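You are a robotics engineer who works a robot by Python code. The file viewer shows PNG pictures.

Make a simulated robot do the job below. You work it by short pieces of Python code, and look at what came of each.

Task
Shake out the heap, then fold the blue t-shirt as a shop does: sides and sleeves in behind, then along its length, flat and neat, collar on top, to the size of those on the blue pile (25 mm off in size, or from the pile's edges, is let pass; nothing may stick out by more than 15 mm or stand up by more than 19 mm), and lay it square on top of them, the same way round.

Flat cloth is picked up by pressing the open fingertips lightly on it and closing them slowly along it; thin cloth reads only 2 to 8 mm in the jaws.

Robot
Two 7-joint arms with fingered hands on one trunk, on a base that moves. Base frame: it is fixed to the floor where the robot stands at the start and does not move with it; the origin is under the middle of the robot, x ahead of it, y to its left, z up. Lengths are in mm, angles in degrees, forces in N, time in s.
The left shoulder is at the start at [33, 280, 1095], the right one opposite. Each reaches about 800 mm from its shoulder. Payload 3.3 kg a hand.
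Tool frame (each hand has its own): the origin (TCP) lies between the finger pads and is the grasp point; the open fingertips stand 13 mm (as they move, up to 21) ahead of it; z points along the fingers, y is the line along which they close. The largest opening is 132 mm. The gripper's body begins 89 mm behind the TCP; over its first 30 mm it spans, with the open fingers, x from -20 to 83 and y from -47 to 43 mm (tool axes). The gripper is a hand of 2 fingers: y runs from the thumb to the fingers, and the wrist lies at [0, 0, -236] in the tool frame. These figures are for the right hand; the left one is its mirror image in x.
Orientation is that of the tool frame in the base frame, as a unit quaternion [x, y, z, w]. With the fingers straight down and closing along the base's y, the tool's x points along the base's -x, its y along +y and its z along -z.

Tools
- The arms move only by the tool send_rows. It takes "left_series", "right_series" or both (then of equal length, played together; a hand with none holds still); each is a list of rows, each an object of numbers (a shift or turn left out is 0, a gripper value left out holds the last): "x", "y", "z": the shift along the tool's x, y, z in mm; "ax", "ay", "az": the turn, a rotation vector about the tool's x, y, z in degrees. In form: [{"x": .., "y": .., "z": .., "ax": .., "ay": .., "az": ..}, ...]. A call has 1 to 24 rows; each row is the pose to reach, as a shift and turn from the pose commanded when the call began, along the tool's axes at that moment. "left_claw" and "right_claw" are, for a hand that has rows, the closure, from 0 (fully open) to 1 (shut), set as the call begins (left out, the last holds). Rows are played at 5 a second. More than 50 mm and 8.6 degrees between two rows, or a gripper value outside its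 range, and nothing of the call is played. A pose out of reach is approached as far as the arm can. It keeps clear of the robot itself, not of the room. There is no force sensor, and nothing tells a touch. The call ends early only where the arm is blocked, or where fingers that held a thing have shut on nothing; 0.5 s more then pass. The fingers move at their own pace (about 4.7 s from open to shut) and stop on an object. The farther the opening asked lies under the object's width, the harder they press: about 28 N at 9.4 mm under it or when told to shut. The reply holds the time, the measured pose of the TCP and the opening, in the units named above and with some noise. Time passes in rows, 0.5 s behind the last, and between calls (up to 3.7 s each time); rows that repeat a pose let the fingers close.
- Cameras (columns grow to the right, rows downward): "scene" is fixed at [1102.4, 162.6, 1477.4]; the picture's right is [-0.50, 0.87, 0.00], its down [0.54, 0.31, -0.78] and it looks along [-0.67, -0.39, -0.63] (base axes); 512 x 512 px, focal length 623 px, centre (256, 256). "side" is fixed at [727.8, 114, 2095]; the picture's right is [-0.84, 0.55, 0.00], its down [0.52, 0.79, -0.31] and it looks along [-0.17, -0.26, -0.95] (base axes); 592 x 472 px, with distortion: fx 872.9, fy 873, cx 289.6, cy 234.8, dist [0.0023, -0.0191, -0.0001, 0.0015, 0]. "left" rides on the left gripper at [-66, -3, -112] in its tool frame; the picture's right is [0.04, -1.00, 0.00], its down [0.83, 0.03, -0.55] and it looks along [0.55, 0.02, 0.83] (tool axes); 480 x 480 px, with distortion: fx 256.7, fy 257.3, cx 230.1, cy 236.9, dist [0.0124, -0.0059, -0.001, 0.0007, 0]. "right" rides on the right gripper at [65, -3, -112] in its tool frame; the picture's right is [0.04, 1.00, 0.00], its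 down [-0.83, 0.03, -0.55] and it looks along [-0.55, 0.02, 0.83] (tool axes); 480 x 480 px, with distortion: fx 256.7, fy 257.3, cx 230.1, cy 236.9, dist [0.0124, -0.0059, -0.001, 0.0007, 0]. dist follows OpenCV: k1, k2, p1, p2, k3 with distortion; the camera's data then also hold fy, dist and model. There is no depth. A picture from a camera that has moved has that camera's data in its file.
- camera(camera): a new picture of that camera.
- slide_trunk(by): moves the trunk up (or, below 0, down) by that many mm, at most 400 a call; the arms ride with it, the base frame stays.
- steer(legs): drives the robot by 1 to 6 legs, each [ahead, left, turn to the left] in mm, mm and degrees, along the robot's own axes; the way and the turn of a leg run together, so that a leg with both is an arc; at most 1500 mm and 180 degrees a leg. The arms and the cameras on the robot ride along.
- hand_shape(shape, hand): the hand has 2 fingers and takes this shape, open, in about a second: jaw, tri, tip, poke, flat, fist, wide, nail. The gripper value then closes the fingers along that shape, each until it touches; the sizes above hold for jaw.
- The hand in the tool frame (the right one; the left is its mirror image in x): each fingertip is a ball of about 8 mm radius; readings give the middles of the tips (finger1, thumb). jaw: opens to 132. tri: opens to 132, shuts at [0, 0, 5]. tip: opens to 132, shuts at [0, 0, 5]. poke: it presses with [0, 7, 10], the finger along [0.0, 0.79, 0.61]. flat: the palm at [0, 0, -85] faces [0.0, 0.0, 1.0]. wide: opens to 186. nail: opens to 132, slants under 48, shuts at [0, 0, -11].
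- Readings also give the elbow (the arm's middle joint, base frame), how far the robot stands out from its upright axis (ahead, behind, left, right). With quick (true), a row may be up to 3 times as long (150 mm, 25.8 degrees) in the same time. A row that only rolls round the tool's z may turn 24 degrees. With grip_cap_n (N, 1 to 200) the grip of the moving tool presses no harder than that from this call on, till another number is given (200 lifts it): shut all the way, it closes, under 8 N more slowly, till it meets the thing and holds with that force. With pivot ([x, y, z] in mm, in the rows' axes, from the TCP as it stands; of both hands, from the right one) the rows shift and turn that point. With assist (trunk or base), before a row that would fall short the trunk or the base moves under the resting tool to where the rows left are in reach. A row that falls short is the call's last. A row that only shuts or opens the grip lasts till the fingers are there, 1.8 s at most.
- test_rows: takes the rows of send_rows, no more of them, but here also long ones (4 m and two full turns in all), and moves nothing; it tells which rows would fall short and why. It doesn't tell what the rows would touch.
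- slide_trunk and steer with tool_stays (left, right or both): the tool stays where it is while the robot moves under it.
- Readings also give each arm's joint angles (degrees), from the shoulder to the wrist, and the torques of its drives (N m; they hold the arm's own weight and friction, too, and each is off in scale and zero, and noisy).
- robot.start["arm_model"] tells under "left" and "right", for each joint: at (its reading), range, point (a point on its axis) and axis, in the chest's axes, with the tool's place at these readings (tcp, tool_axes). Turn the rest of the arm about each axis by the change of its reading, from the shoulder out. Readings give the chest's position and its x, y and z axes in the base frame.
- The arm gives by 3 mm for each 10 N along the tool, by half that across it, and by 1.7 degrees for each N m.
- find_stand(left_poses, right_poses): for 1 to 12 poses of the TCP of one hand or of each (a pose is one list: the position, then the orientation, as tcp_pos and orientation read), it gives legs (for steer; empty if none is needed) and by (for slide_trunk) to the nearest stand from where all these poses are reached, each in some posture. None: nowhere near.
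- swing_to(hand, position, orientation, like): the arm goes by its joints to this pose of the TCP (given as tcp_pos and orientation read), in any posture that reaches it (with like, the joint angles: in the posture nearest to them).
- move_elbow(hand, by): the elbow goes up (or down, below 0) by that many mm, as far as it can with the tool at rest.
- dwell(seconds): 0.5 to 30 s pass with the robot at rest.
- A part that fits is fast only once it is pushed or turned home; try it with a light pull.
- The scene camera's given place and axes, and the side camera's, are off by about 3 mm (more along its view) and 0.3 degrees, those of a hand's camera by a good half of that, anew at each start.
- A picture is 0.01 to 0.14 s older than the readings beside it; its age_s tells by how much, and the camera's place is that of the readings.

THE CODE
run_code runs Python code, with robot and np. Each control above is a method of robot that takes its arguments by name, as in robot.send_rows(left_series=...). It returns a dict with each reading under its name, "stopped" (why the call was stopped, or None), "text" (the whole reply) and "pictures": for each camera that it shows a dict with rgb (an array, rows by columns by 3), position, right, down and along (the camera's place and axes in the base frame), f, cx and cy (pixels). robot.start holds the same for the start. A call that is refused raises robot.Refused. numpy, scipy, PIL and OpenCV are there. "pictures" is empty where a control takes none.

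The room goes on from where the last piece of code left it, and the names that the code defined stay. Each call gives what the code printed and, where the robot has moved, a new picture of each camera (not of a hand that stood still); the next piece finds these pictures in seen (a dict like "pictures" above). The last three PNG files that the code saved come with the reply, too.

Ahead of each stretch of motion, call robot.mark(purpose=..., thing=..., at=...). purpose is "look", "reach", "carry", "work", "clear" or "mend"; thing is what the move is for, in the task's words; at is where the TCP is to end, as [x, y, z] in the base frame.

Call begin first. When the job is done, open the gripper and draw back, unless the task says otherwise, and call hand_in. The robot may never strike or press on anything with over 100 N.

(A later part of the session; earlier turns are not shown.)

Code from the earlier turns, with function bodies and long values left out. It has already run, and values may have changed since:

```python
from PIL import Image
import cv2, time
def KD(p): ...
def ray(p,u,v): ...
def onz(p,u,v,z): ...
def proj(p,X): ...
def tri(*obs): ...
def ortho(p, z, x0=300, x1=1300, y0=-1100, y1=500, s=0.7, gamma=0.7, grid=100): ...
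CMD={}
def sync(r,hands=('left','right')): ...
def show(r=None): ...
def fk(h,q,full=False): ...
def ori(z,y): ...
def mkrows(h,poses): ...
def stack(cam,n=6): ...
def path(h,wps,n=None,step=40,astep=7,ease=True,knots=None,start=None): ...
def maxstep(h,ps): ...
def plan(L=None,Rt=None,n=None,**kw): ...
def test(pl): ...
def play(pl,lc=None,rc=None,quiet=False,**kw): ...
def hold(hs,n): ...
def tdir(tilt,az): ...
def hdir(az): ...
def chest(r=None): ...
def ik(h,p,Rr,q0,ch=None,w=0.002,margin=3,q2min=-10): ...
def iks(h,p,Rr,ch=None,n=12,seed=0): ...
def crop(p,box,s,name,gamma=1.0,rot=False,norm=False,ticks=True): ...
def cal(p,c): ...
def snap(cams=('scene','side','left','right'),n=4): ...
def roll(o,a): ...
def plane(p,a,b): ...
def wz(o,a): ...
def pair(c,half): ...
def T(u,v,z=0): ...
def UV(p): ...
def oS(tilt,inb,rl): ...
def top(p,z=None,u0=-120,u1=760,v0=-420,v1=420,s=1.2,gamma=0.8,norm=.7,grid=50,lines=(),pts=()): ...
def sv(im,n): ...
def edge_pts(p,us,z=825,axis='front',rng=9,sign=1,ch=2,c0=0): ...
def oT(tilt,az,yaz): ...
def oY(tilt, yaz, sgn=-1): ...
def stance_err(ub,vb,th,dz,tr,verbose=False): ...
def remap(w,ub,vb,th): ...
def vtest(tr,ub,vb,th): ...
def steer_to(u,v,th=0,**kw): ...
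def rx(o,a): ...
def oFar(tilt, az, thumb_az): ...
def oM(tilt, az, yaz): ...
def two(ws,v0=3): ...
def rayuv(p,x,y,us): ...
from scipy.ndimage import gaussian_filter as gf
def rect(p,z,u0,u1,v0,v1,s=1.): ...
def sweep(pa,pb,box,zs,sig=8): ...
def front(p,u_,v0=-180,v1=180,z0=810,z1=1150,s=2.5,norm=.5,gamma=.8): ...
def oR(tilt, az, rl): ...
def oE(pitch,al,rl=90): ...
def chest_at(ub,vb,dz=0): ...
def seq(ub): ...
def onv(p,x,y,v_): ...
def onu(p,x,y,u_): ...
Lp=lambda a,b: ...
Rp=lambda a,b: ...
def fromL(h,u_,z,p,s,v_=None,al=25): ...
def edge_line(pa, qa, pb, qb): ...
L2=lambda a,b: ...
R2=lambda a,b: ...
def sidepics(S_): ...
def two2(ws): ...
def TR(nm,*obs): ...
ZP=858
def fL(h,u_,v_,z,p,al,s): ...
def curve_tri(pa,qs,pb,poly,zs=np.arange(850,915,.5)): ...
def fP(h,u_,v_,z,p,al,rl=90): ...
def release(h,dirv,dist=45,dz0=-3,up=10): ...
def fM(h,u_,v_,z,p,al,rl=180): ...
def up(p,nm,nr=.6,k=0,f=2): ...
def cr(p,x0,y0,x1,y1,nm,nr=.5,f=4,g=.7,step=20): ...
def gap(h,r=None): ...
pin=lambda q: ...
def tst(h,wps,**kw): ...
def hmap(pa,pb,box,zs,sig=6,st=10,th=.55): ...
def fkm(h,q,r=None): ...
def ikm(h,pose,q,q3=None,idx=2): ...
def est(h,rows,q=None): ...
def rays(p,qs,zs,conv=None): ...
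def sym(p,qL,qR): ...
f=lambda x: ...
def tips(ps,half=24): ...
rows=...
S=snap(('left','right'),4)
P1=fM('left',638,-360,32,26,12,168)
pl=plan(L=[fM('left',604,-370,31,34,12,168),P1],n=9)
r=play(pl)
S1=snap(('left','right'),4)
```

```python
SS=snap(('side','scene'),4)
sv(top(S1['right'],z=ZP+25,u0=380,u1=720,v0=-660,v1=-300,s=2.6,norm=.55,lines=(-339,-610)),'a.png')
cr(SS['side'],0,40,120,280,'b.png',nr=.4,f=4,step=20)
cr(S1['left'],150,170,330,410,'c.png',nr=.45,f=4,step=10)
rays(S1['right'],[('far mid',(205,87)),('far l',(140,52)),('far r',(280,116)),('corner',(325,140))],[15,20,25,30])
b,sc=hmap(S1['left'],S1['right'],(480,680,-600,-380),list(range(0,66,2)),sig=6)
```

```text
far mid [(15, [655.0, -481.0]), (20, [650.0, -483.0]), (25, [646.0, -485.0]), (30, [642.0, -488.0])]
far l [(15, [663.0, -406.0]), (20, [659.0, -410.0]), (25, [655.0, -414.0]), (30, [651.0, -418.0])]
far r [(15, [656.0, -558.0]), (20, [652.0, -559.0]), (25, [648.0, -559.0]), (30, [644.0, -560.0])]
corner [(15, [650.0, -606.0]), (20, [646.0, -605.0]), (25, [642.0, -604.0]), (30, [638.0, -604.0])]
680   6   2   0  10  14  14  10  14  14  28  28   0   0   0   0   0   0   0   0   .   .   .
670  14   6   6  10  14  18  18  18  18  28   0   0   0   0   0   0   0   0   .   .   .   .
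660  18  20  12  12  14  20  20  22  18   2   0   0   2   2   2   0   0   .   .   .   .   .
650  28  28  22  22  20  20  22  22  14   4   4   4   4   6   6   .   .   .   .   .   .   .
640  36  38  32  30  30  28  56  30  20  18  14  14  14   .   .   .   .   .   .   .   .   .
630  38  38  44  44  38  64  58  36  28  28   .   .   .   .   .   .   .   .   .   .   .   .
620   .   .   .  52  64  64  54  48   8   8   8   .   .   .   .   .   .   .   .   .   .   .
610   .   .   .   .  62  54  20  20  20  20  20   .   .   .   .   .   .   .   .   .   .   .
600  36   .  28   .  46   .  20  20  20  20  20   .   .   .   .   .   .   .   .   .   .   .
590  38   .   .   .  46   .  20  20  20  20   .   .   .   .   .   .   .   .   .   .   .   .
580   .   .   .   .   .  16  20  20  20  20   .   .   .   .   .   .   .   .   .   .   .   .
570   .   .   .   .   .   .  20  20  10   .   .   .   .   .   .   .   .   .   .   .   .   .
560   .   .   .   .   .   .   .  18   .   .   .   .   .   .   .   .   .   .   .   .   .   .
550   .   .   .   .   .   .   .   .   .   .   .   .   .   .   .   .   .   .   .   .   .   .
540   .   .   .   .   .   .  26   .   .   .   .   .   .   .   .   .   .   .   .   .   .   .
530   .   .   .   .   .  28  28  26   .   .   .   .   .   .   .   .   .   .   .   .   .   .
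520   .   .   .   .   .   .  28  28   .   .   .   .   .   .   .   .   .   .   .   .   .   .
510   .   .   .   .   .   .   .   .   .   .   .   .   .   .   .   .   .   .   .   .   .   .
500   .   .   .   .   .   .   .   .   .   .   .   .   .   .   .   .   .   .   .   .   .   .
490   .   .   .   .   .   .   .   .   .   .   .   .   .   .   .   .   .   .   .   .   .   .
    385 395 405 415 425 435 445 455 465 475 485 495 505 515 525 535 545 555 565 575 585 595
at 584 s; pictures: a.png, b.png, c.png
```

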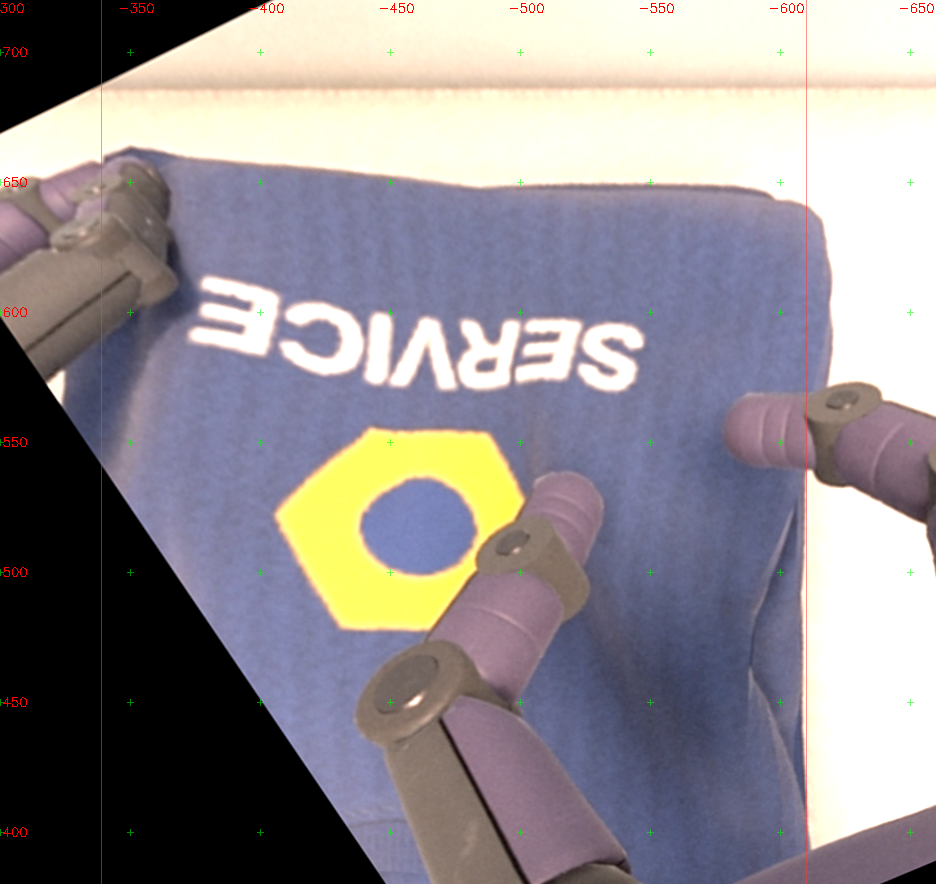

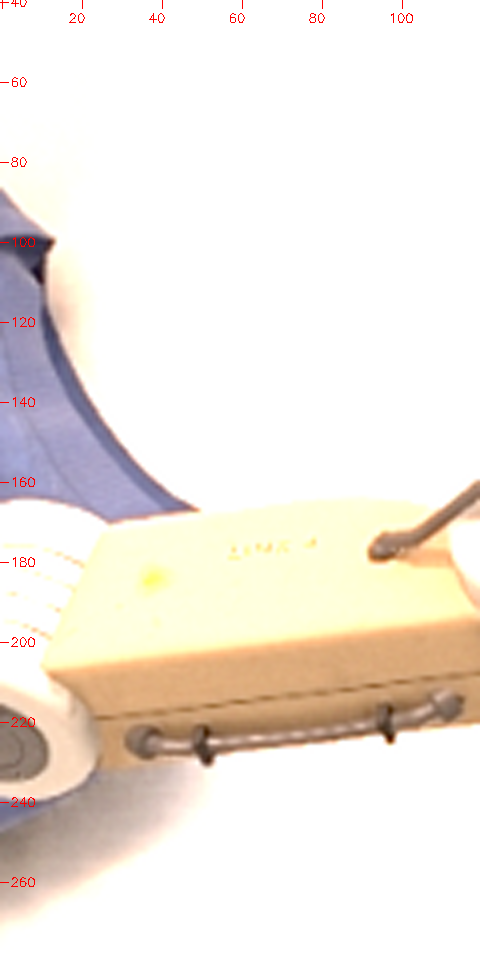

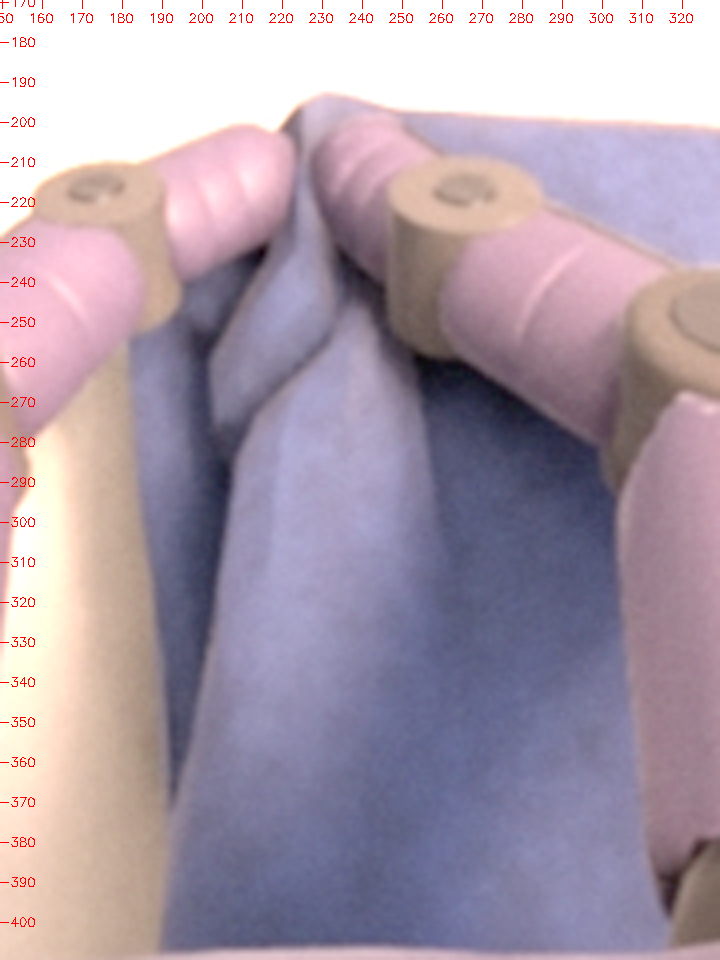

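```python
cr(SS['side'],0,70,70,180,'a.png',nr=.42,f=8,step=10,g=.8)
rays(SS['side'],[('tip',(12.5,100)),('piletip',(11,110)),('sh1',(10,120)),('sh2',(17,140)),('sh3',(35,165)),('psh',(48,167))],[-5,10,25,35])
sv(top(SS['side'],z=ZP+20,u0=280,u1=480,v0=-460,v1=-280,s=4,norm=.42,lines=(-339,)),'b.png')
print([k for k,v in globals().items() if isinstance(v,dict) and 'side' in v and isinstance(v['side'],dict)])
```

```text
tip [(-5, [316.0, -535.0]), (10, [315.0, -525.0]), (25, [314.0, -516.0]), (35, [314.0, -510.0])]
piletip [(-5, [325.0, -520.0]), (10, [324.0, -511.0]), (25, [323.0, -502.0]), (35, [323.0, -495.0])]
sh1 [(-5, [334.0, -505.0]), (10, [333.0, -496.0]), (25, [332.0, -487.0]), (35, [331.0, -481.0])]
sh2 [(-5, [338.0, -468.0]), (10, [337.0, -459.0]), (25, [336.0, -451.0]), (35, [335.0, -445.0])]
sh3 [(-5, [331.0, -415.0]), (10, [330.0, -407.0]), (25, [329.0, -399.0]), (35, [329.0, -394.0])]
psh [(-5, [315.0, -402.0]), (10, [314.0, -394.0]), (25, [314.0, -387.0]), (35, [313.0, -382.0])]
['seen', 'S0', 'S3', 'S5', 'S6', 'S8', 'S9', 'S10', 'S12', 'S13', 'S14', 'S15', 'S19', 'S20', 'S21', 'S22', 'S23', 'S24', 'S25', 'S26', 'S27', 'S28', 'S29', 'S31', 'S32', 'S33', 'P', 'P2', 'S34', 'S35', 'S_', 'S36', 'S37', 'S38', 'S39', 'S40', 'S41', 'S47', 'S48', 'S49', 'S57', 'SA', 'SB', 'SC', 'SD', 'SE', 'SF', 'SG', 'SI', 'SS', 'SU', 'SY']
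at 584 s; pictures: a.png, b.png
```

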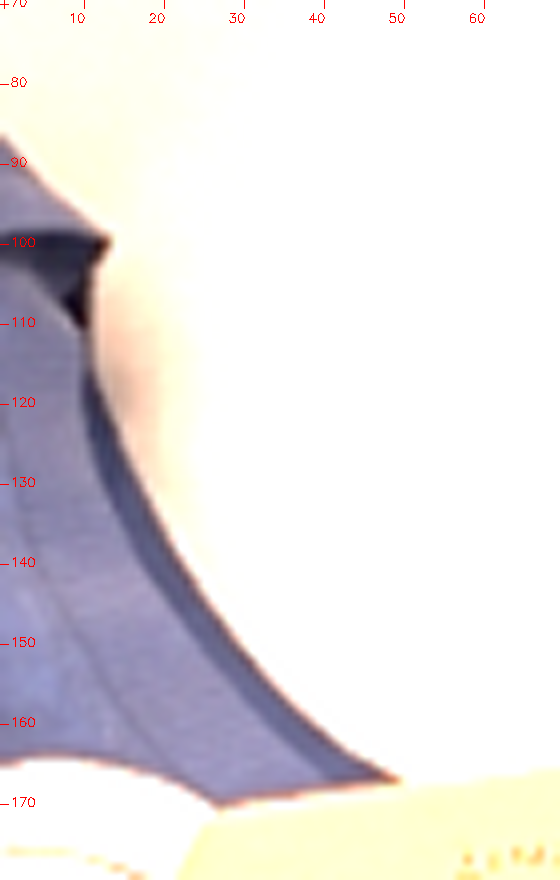

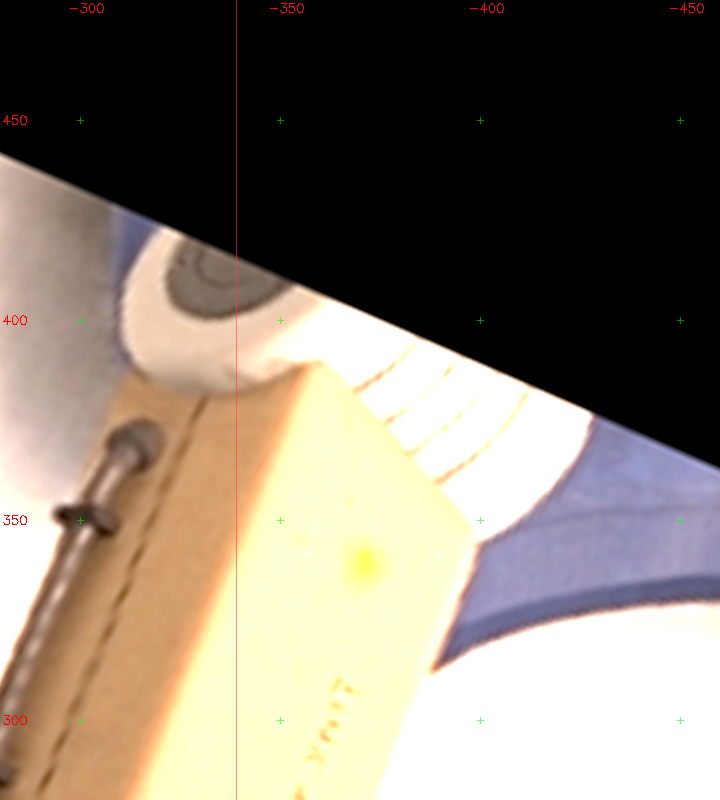

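```python
P2=fM('left',647,-353,24,24,12,140)
lay=path('left',[P2],n=5)
old=CMD['left'];CMD['left']=lay[-1]
rel=release('left',(-0.15,0.99),dist=36,dz0=-2,up=10);CMD['left']=old
for q in lay[-1:]+rel: print(pin(q).round(0),tips(q,8 if q is lay[-1] else 24))
r=test({'left':lay+rel});print([ (e[0][1],e[1]) for e in est('left',lay+rel)][::3])
```

```text
[ 648. -353.   24.] [[646.2, -346.6, 19.3], [647.8, -359.4, 28.7]]
[ 648. -354.   24.] [[644.8, -334.5, 10.5], [649.4, -373.1, 38.7]]
[ 648. -356.   25.] [[645.0, -336.5, 11.3], [649.7, -375.1, 39.5]]
[ 648. -358.   26.] [[645.3, -338.5, 12.0], [649.9, -377.1, 40.2]]
[ 649. -359.   27.] [[645.4, -339.9, 13.2], [650.0, -378.5, 41.4]]
[ 648. -357.   28.] [[645.0, -337.6, 14.7], [649.6, -376.2, 42.8]]
[ 647. -350.   29.] [[643.9, -330.6, 15.5], [648.5, -369.2, 43.7]]
[ 645. -339.   29.] [[642.3, -320.0, 15.5], [646.9, -358.5, 43.7]]
[ 644. -328.   34.] [[640.5, -308.6, 20.5], [645.2, -347.1, 48.7]]
TEST 13 rows: every row is in reach
left fingertips at the last pose, as now bent (base frame): [[1086.0, -471.0, 887.0], [1086.0, -483.0, 896.0]]
[(-1.0, [190.0, -207.0, 1058.0]), (-0.0, [190.0, -207.0, 1040.0]), (-1.0, [189.0, -212.0, 1037.0]), (-1.0, [189.0, -212.0, 1039.0]), (7.0, [191.0, -170.0, 1048.0])]
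at 584 s; pictures: scene, side
```

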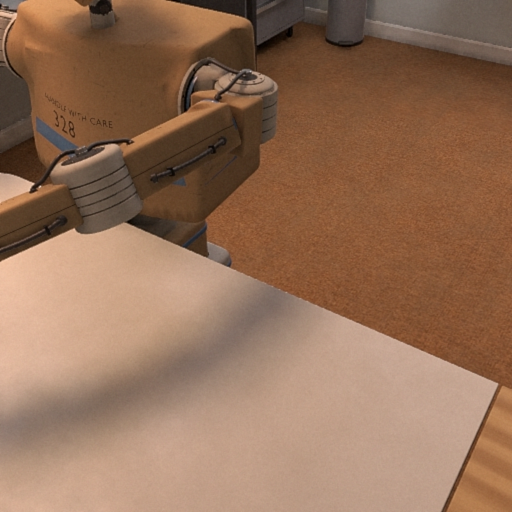

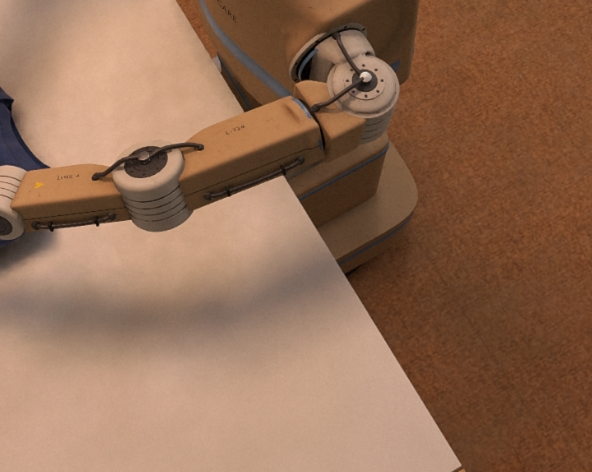

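```python
robot.mark(purpose='mend',thing='blue t-shirt, lay the far-left corner down',at=P2[0].round().tolist())
r=play({'left':lay},quiet=True);gap('left')
S2=snap(('left',),3)
rel=[fM('left',u_,v_,z,24,12,140) for u_,v_,z in [(647,-353,24.5),(647,-353,26),(647,-353,27.5),(647,-352.5,29),(647,-351.5,31),(646.5,-349,33),(646,-343,35),(643,-334,39),(636,-324,48),(624,-318,62),(612,-318,74),(606,-319,80)]]
assert 'every row' in test({'left':rel})['text']
robot.mark(purpose='clear',thing='blue t-shirt',at=rel[-1][0].round().tolist())
r=play({'left':rel},lc=0.76);gap('left')
S3_=snap(('left','right'),4)
up(S2['left'],'c.png',.55);up(S3_['left'],'a.png',.55);up(S3_['right'],'b.png',.5)
```

```text
left_fingertips [[-0.3, 8.7, 7.3], [0.0, -5.9, 6.1]]
TEST 12 rows: every row is in reach
left fingertips at the last pose, as now bent (base frame): [[1050.0, -460.0, 933.0], [1049.0, -472.0, 942.0]]
t 592.2 stopped None base [296.9, -563.9, -3.4] chest [318.7, -562.8, 1057.9] [0.9946, -0.0559, -0.0875]
  left [1044.1, -465.6, 940.4] z [ 0.88 -0.25 -0.41] y [-0.04  0.81 -0.59] w 31.6 q [101.6, 18.3, -99.6, 64.6, -28.2, -25.9, -116.3] elb [636.0, -235.0, 1087.0]
  right [943.5, -706.3, 961.0] z [ 0.68  0.22 -0.69] y [ 0.31 -0.95  0.  ] w 33.3 q [119.8, 15.2, -107.8, 71.2, -49.9, -1.8, -140.3] elb [578.0, -908.0, 1172.0]
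  err left [ 0.7 -0.4  0.4] 0.3
left_fingertips [[0.5, 23.5, 5.2], [0.5, -24.8, 4.6]]
at 592 s; pictures: scene, left, side, c.png, a.png, b.png
```

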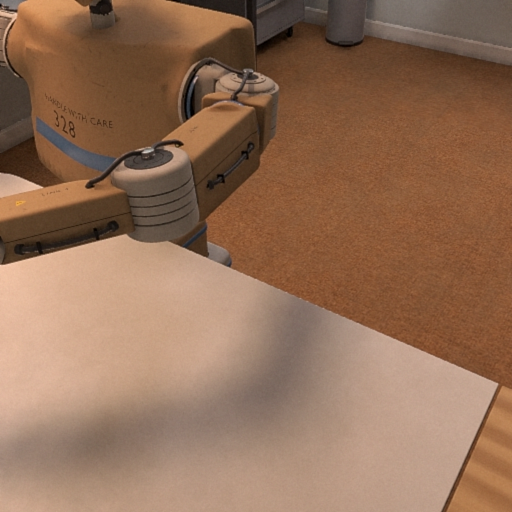

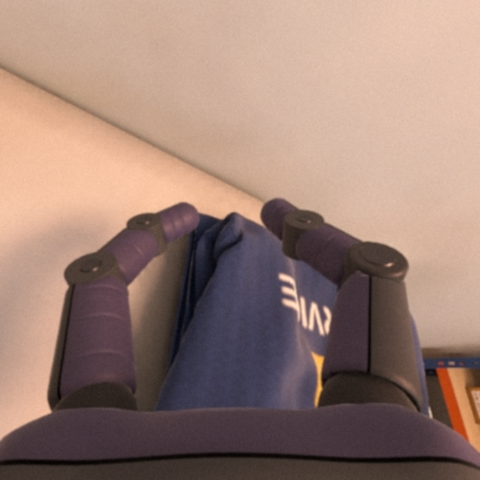

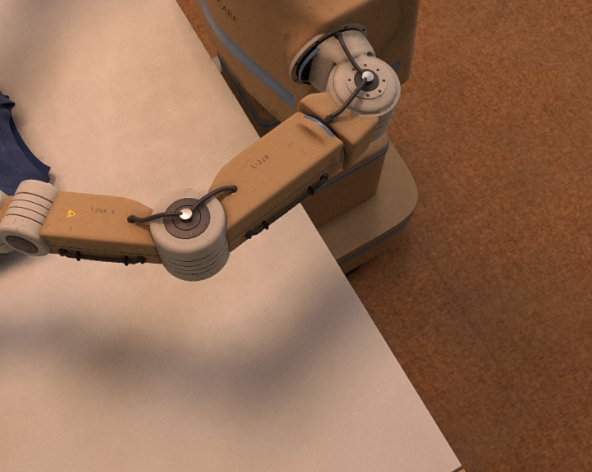

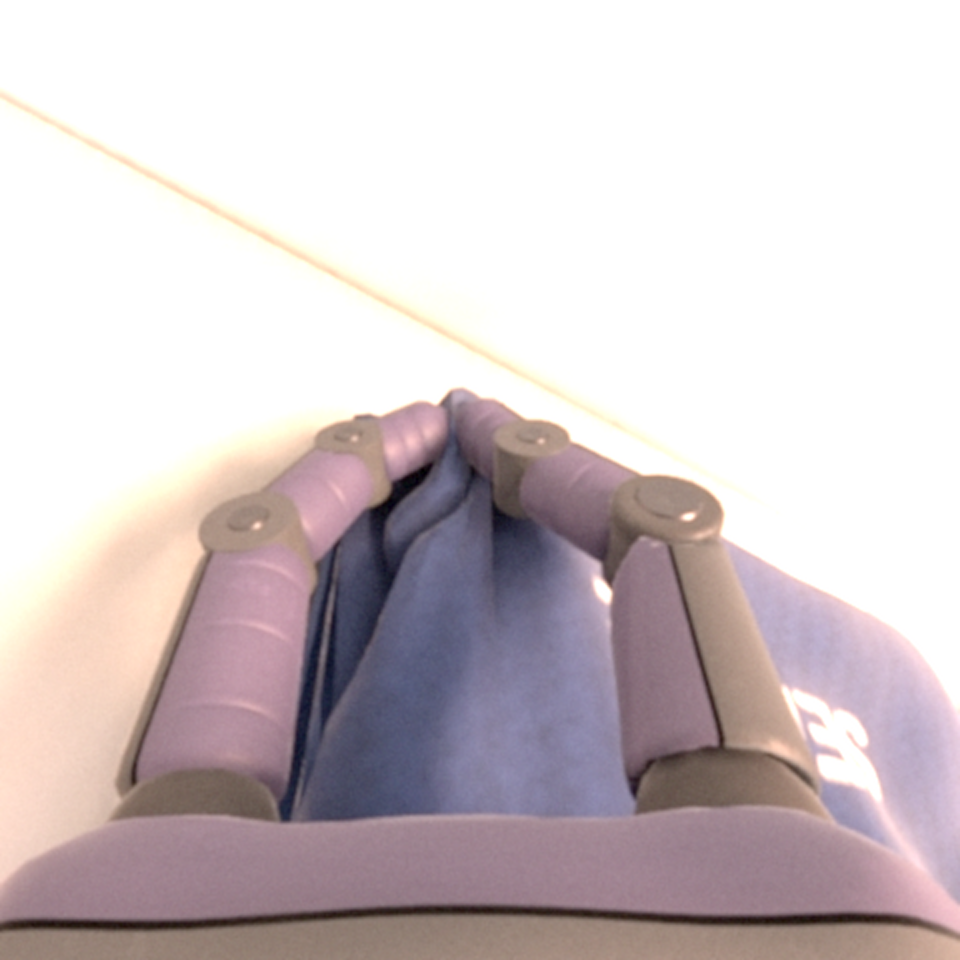

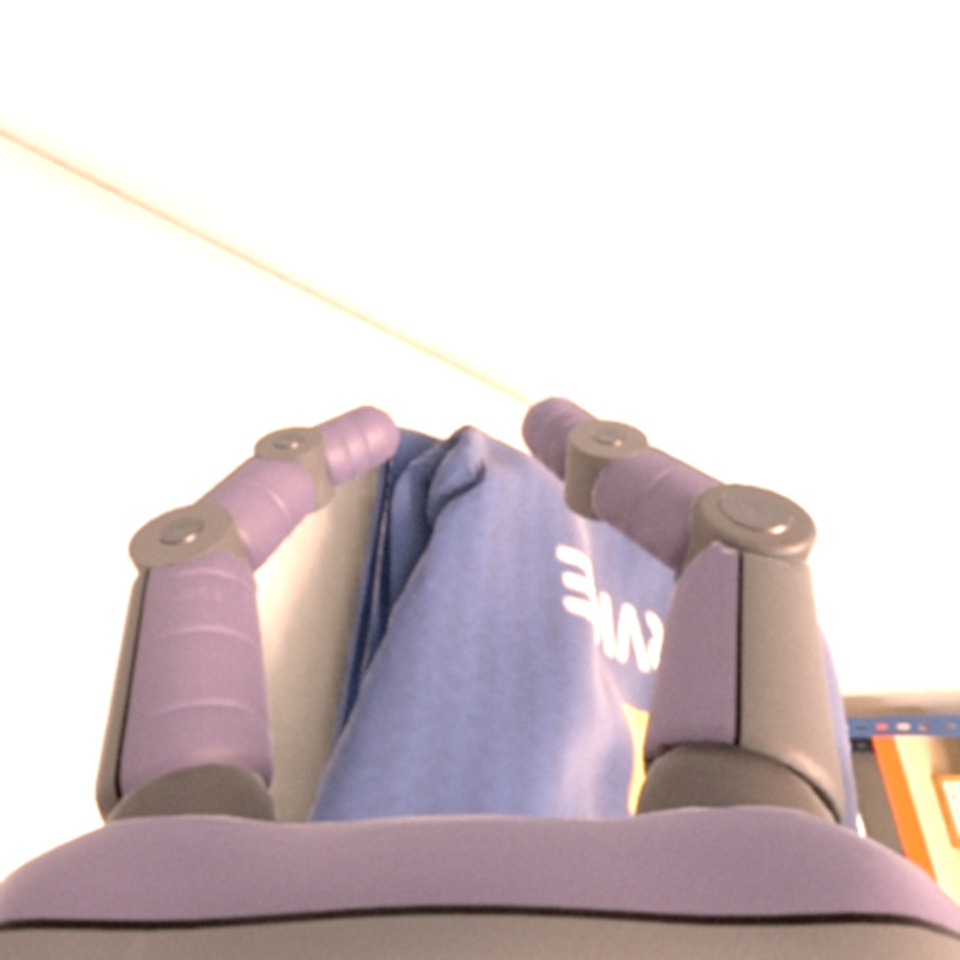

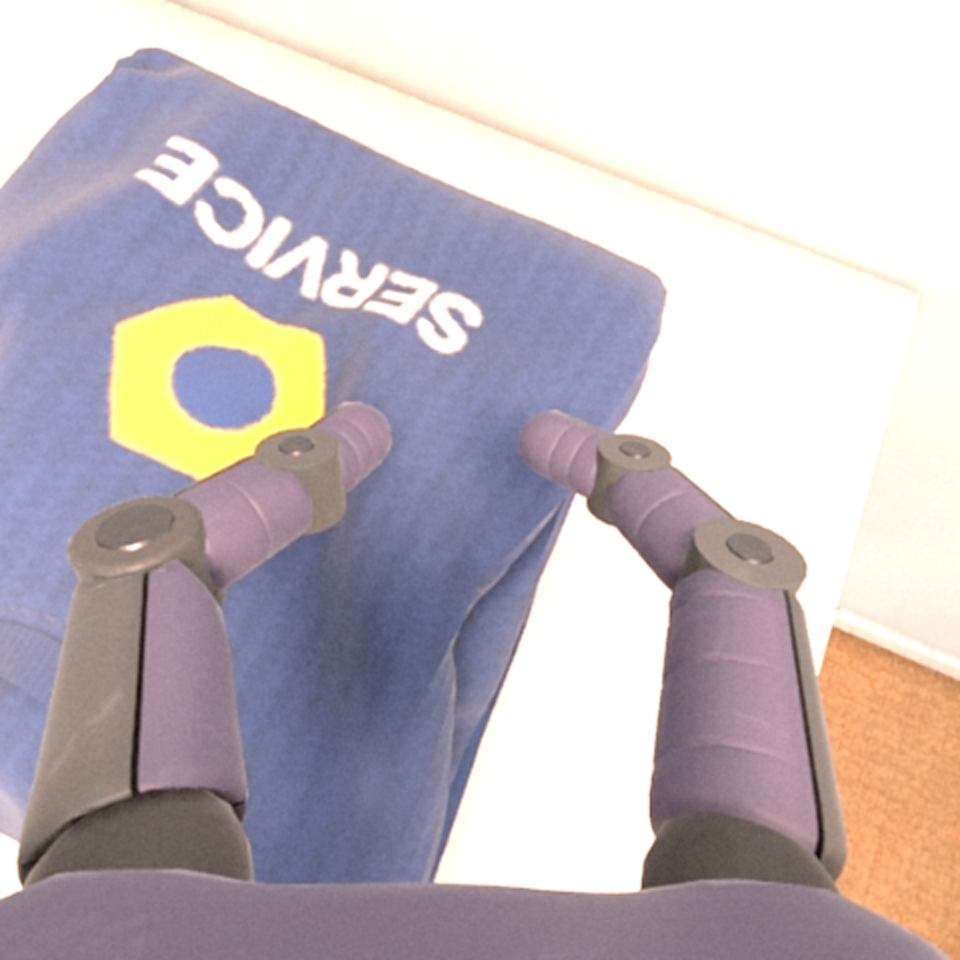

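```python
VL=fM('left',455,-365,170,57,10);VR=fM('right',455,-570,170,57,8)
pl=plan(L=[fM('left',560,-330,125,34,12,155),VL],Rt=[VR])
print(len(pl['left']))
r=test(pl)
for h in pl: print(h,est(h,pl[h])[-1])
```

```text
10
TEST 10 rows: every row is in reach
left fingertips at the last pose, as now bent (base frame): [[900.0, -480.0, 1028.0], [889.0, -527.0, 1028.0]]
right fingertips at the last pose, as now bent (base frame): [[884.0, -732.0, 1028.0], [879.0, -684.0, 1029.0]]
left ([130.0, -2.0, -103.0, 49.0, -78.0, 14.0, -136.0], [140.0, -214.0, 1220.0])
right ([133.0, 2.0, -107.0, 56.0, -75.0, 16.0, -131.0], [139.0, -721.0, 1230.0])
at 592 s; pictures: scene, side
```

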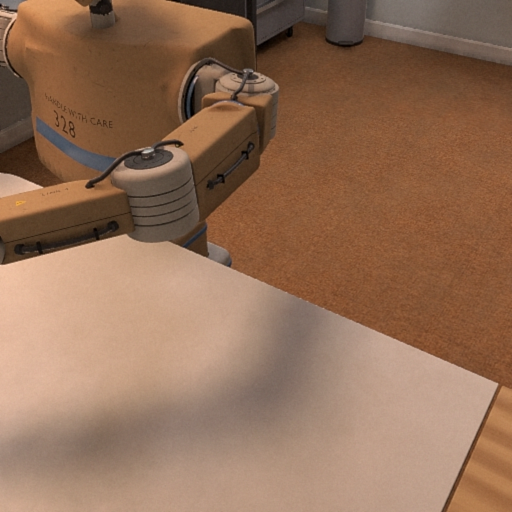

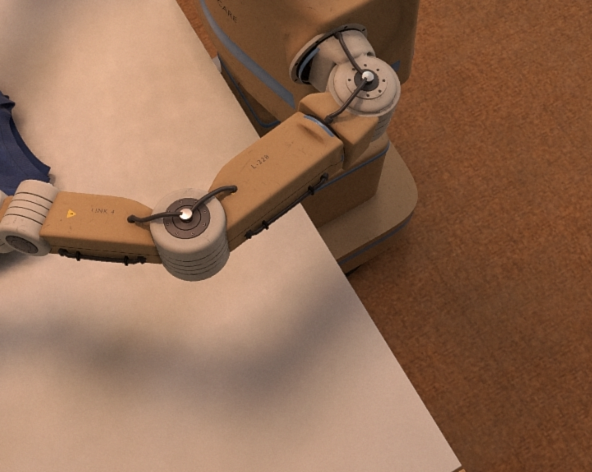

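```python
pl=plan(L=[fM('left',560,-330,125,34,12,155),VL],Rt=[VR],n=13)
robot.mark(purpose='clear',thing='blue t-shirt',at=VL[0].round().tolist())
r=play(pl,lc=0.15,rc=0.15)
SV=snap(('left','right','side'),8)
up(SV['left'],'a.png',.55);up(SV['right'],'b.png',.55)
print(UV(SV['left']['position']),UV(SV['right']['position']))
```

```text
t 595.9 stopped None base [296.9, -563.9, -3.4] chest [318.2, -562.8, 1056.1] [0.9946, -0.0559, -0.0879]
  left [892.1, -502.0, 1032.2] z [ 0.53 -0.13 -0.84] y [ 0.23  0.97 -0.  ] w 111.9 q [133.8, -1.1, -109.8, 54.0, -72.4, 19.7, -131.1] elb [578.0, -329.0, 1231.0]
  right [879.6, -707.5, 1032.8] z [ 0.54  0.05 -0.84] y [ 0.09 -1.    0.  ] w 111.9 q [135.4, 1.7, -112.1, 58.5, -71.1, 20.1, -127.8] elb [547.0, -838.0, 1237.0]
  err left [0.6 0.2 0. ] 0.2
  err right [1.  0.2 0.6] 0.5
[ 446.48044392 -366.28804676 1160.8       ] [ 447.50539114 -567.32038118 1161.6       ]
at 596 s; pictures: scene, right, left, side, a.png, b.png
```

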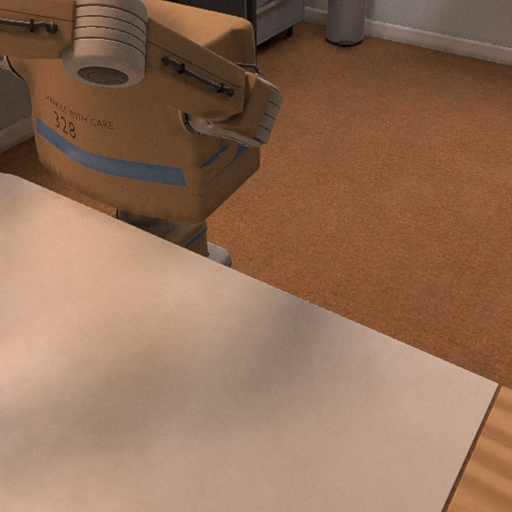

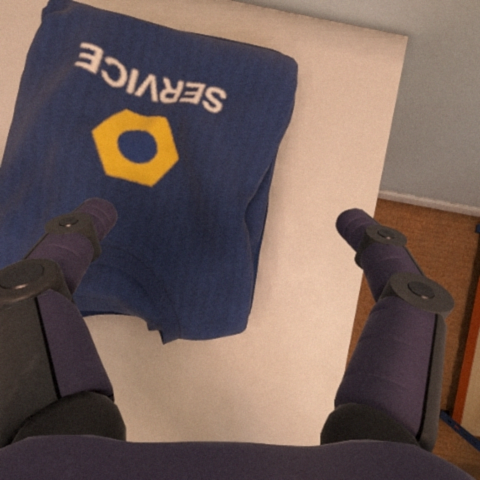

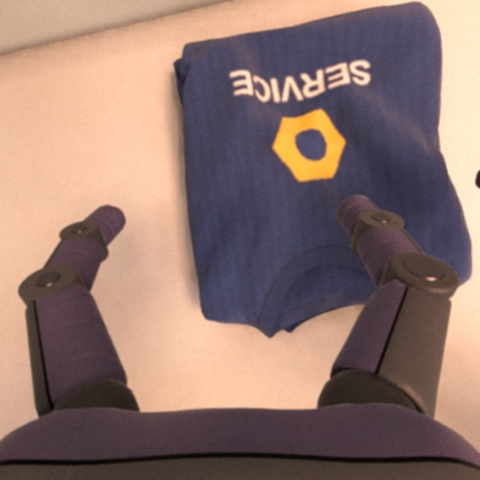

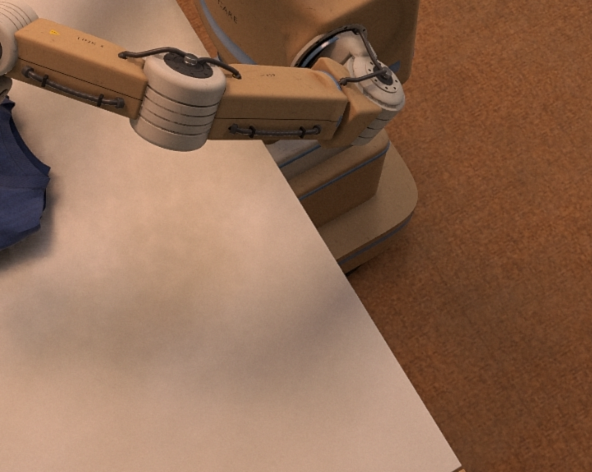

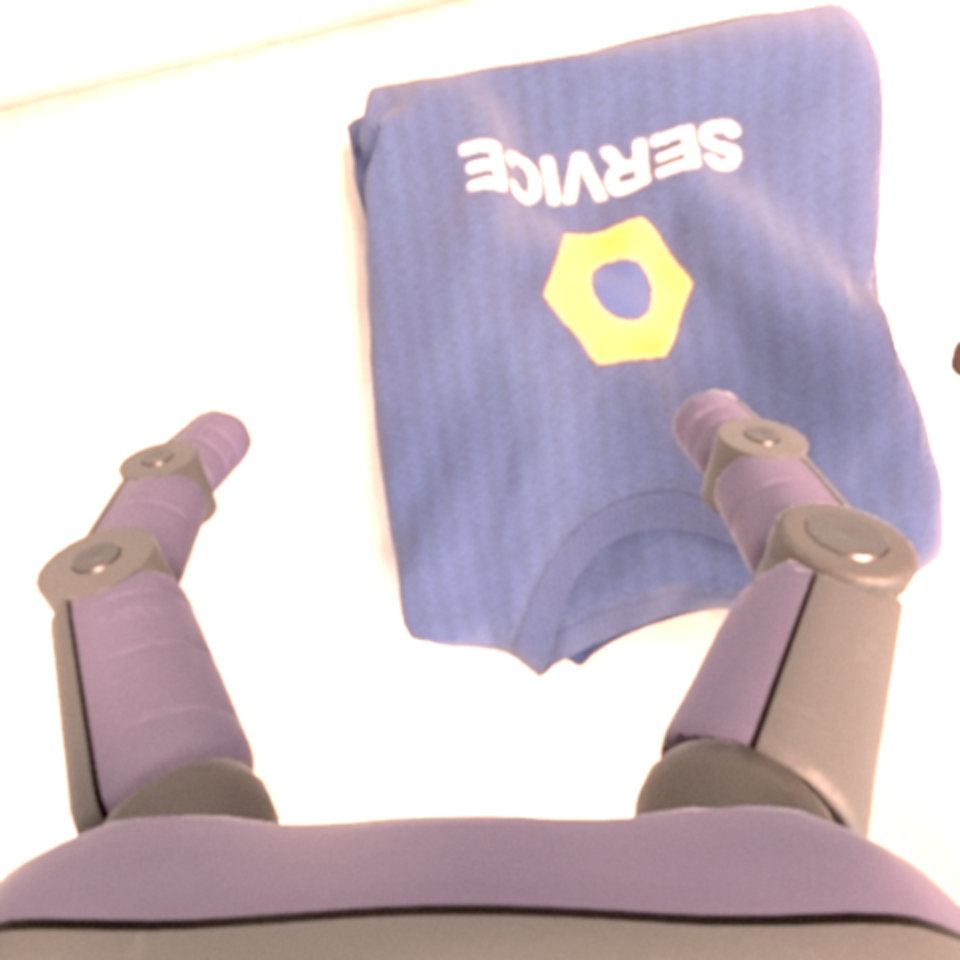

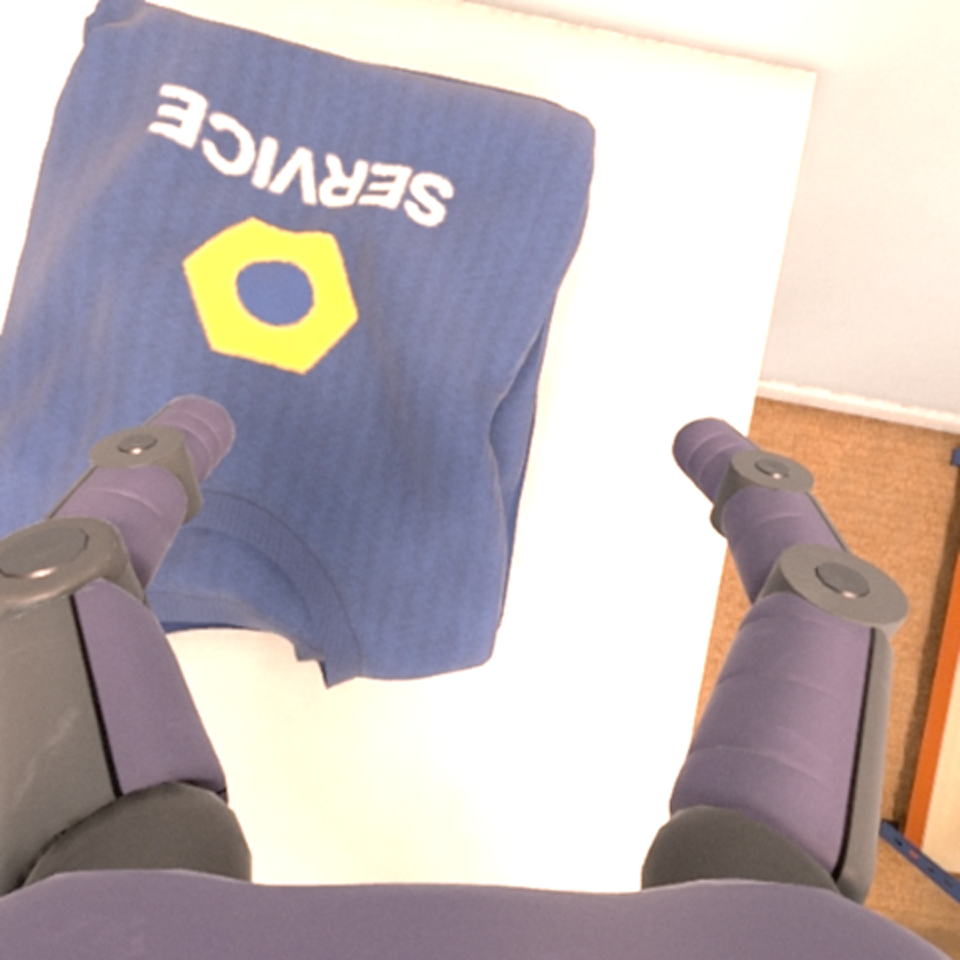

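```python
sv(top(SV['left'],z=ZP+22,u0=280,u1=700,v0=-660,v1=-280,s=2.3,norm=.6,lines=(-339,-610)),'a.png')
sv(top(SV['right'],z=ZP+22,u0=280,u1=700,v0=-660,v1=-280,s=2.3,norm=.6,lines=(-339,-610)),'b.png')
b,sc=hmap(SV['left'],SV['right'],(300,680,-630,-320),list(range(-6,70,2)),sig=7,th=.45)
```

```text
680   .   .  -6  -2  -2  -2  -4  -6  -6  -6  -6  -6  -6  -6  -6  14  12  10   8   6  -6  -6  -6  -6  -6  -6   .   .   .   .   .
670   .   .   .  -2  -2  -2  -4  -4  -6  -6  -6  -6  -6  -6  -6  -6  14  10  -6  -6  -6  -6  -6  -6  -6  -6   .   .   .   .   .
660   .   .   .   .   0   0   0  -2  -2  -2   2   2   0  -6  -6  -6  16  12  -6  -6  -6  -6  -6  -6  -6  -6   .   .   .   .   .
650   .   .   .   .   .   .   8  10  12  10   8   6   6   4   6   6   8  10  10   8   8   6  -6  -6  -6  -6   .   .   .   .   .
640   .   .   .   .   .   .   .  22  22  24  24  22  22  20  20  22  26  24  10  10  12  12  12   .  -6  -6   .   .   .   .   .
630  24  26  26  26   .   .   .  28  32  32  26  22  22  22  -6  -6  28  28  28   8  -6  10  14  14  14  14   .   .   .   .   .
620  28  28  28  28   .   .  40  42  38  38  24  22  20  20  18  18  20  22  26  26  26  22  20   .  12   .  14  18  26  28  26
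610  30  30  30  30   .  42  42  42  38  38  24  22  20  18  18  18  20  20  24  24  24  24  24  24  30  32  32  30  28  28  28
600  30  32  30  28   .  42  44  42  40  38  24  22  20  18  18  18  20  20  24  26  24  24  24  24  28  30  32  30  28  28  28
590  28  32  32  28   .  44  44  44  40   .  24  22  20  20  18  18  20  22  26  26  26  24  24  24  28  30  32  28  26  26  26
580  28  32  32  28   .  44  46  44  42  30  26  22  22  20  18  18  20  22  28  28  26  24  24  24  30  32  32  26  24  24  24
570  30  32  32  30  18   .  34  44  32  30  26  24  22  20  18  18  22  24  28  28  26  24  24  26  30  32  30  24  24  24  24
560  28  32  32  30  20  18  34  50  30  34  32  30  26  20  20  24  24  24  28  28  26  26  26  28  30  30  30  24  24  24  24
550  26  30  30  32   .  38   .  52   .  40  38  34  30  26  26  24  24  24  22  34  34  16  -2  30  30  30  14  22  24  24  24
540  -4  28  28  22  38  38   .  50  44  42  40  38  36  32  28  26  24  22  22  22  36  18   0   2  30  30  16  20  20  22  22
530  26  26  28  20  16  16   .  48  44  44  42  40  40  38  28  26  24  22  22  22  18  36   0   2  32  48   .  16  18  18  18
520  26  26  26  16  34  16  50  48  44  44  44  42  40  40  28  26  24  20  22  22  18  38  22   4   4  48   .  14  14  14  14
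510  24  24  26  -6  14  -6  50  48  46  44  44  44  42  40  30  26  22  20  20  20  16  38  40   4   6  10  10  10  10  10  10
500  24  24  -6  -6  14  -6   .  62  48  44  44  44  42  40  32  24  22  22  20  20   .  38  40  24   8  12  14  10   8   8   8
490  22  24  -6  -6  28  -6   .  32  48  46  44  42  42  42  32  24  22  22  22  22  22  38  40  24   .   .   .   .   6   6   6
480   .   .   .  -6  -6  -6  30  30  48  46  42  42  42  42  32  24  22  22  20  22  22   .  40  22   .   .   .   8   8   8   8
470   .   6   6   8  -6   .  30  30  46  46  44  42  38  36  34  26  22   .   .   .   .  30  38  40   .   .  30   8   8   8   8
460  22   6   8   8  24   .   .  44  44  44   .   .   .  -4  -6   .   .   .   .   .   .  40   .  38   .   .   .   8  10  10  10
450  22   6   6  22  22   .   .  42  42   .   .   .   .  -6  -6   .   .   .   .   .   .   .   .  36  18  -4   .  12  12  14  14
440   .   .   .   .   4   .  50   .   .   .   .   .   .  -6  -6   .   .   .   .   .   .   .   .   .  16  18   .  16  16  18  16
430   .   .   .   0   .   .  48   .   .   .   .   .   .  -6  -6   .  28   .   .   .   .   .  58   .   .   .   .  18  18  18  16
420   4   .  -2   .   .   .   .   .   .   .   .   .   .   .   .   .   .   .   .   .   .   .  24   .   .   .   .  18  18  16  14
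410   2   .  -2   .  16  14   .   .   .   .   .   .   .   .  40   .   .   .   .   .   .   .   .   .   .  26   .  18  18   .   .
400  14  14  32   .   .   .   .   .   .   .   .   .   .   .  42  38   .   .   .   .   .   .   .   .  22  22  22  18  18   .   .
390  12  12  30   .  68  68   .   .   .   .   .   .   .   .  42  36  34   .   .   .   .   .   .   .   .   .  22  18  20   .   .
380  10   .   .   .   .   .   .   .   .   .   .   .  12  30  30  32  32   .  58   .  28  28   .   .   .   .   .  16   .   .   .
370   .   .   .   .   .   .   .   .   .   .   .   .   .   .   .  28   .   .   .   .  30   .   .   .   .   .   .  12   .  18   .
360   .   .   .   .   .   .   .   .   .   .   .   .   .   .   .   .   .   .   .   .   .   .   .   .   .   .   .  12   .   .   .
350   .   .   .   .   .   .   .   .   .   .   .   .   .   .   .   .   .   .   .   .   .   .   .   .   .   .   .   6   .   .   .
340   .   .   .   .   .   .   .   .   .   .   .   .   .   .   .   .   .   .   .   .   .   .   .   .   .  20  14   6   0   .   .
330   .   .   .   .   .   .   .   .   .   .   .   .   .   .   .   .   .   .   .   .   .   .   .   .   .   .  16   8   0  -4   .
320   .   .   .   .   .   .   .   .   .   .   .   .   .   .   .   .   .   .   .   .   .   .   .   .   .   .   .   .   .  -6   .
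310   .   8   .   .   .   .   .   .   .   .   .   .   .   .   .   .   .   .   .   .   .   .   .   .   .   .   .   .   .   .   .
    325 335 345 355 365 375 385 395 405 415 425 435 445 455 465 475 485 495 505 515 525 535 545 555 565 575 585 595 605 615 625
at 596 s; pictures: a.png, b.png
```

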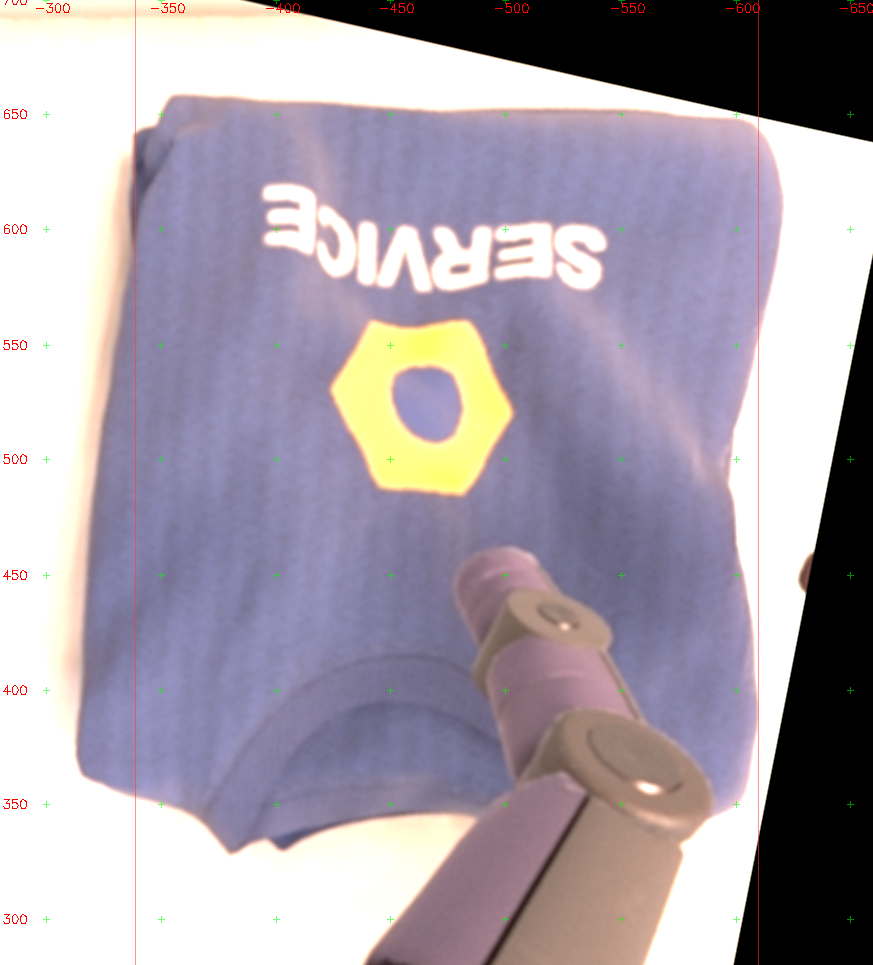

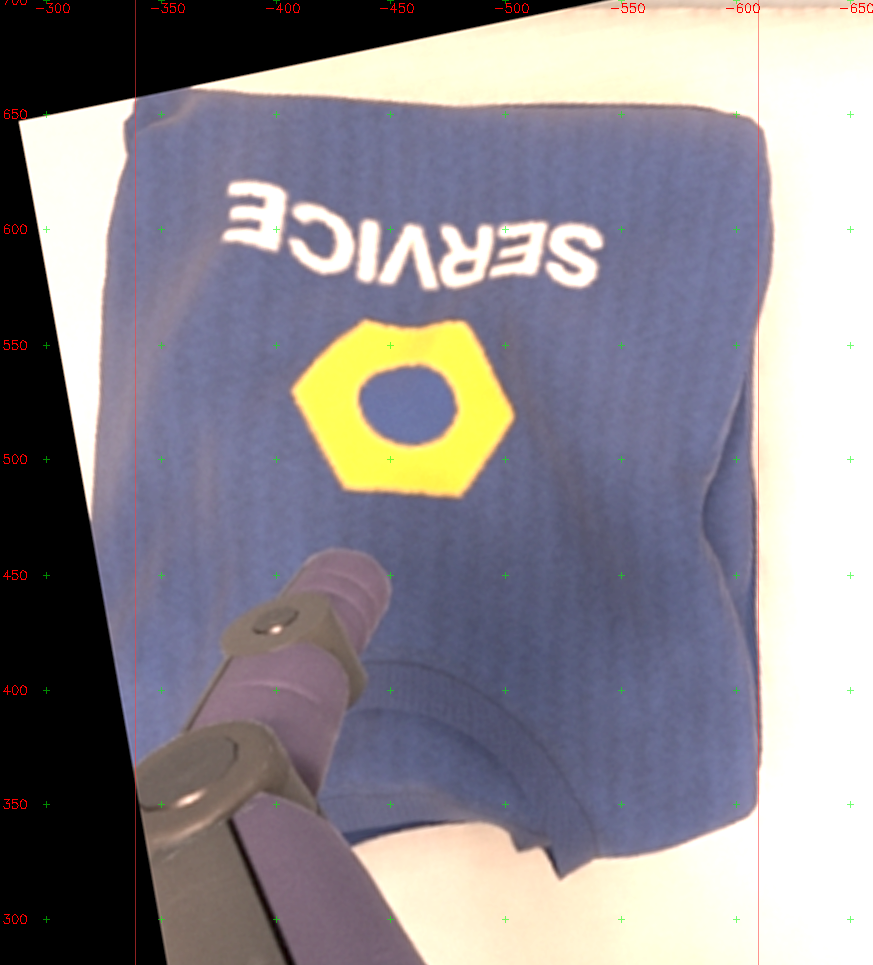

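```python
def stackf(cam,n=16):
    ps=[robot.camera(camera=cam)['pictures'][cam] for i in range(n)]
    p=dict(ps[-1]);p['rgb']=np.mean([q['rgb'].astype(np.float32) for q in ps],0)
    for k in ('position','right','down','along'): p[k]=np.mean([q[k] for q in ps],0)
    return cal(p,cam)
SW={c:stackf(c,24) for c in ('left','right')}
def clothmask(p):
    im=cv2.GaussianBlur(p['rgb'].astype(np.float32),(0,0),1.0);r_,g_,b_=im[...,0],im[...,1],im[...,2]
    blue=(b_>1.22*r_)&(g_>0.93*r_)
    m=blue.astype(np.uint8)
    n,lab,st,_=cv2.connectedComponentsWithStats(m);m=(lab==1+st[1:,4].argmax()).astype(np.uint8)
    cs,_=cv2.findContours(m,cv2.RETR_EXTERNAL,cv2.CHAIN_APPROX_NONE);m2=np.zeros_like(m);cv2.drawContours(m2,cs,-1,1,-1)
    return m2
for c in SW:
    SW[c]['mask']=clothmask(SW[c])
g=lambda p:np.log(p['rgb'].astype(np.float32).mean(2)+5)
ims=[]
for c in SW:
    a=g(SW[c]);hp=(a-gf(a,4))*SW[c]['mask']
    ims.append(np.clip(128+hp*2500,0,255).astype(np.uint8))
Image.fromarray(cv2.resize(np.hstack(ims),None,fx=1.6,fy=1.6,interpolation=cv2.INTER_CUBIC)).save('a.png')
print(SW['left']['rgb'][200,280],SW['left']['rgb'][260,370],SW['right']['rgb'][200,200],SW['right']['rgb'][240,80])
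```

```text
[77.333336 73.041664 97.083336] [67.25     49.958332 55.541668] [46.25     45.208332 59.      ] [69.916664 53.916668 63.583332]
at 596 s; pictures: a.png
```

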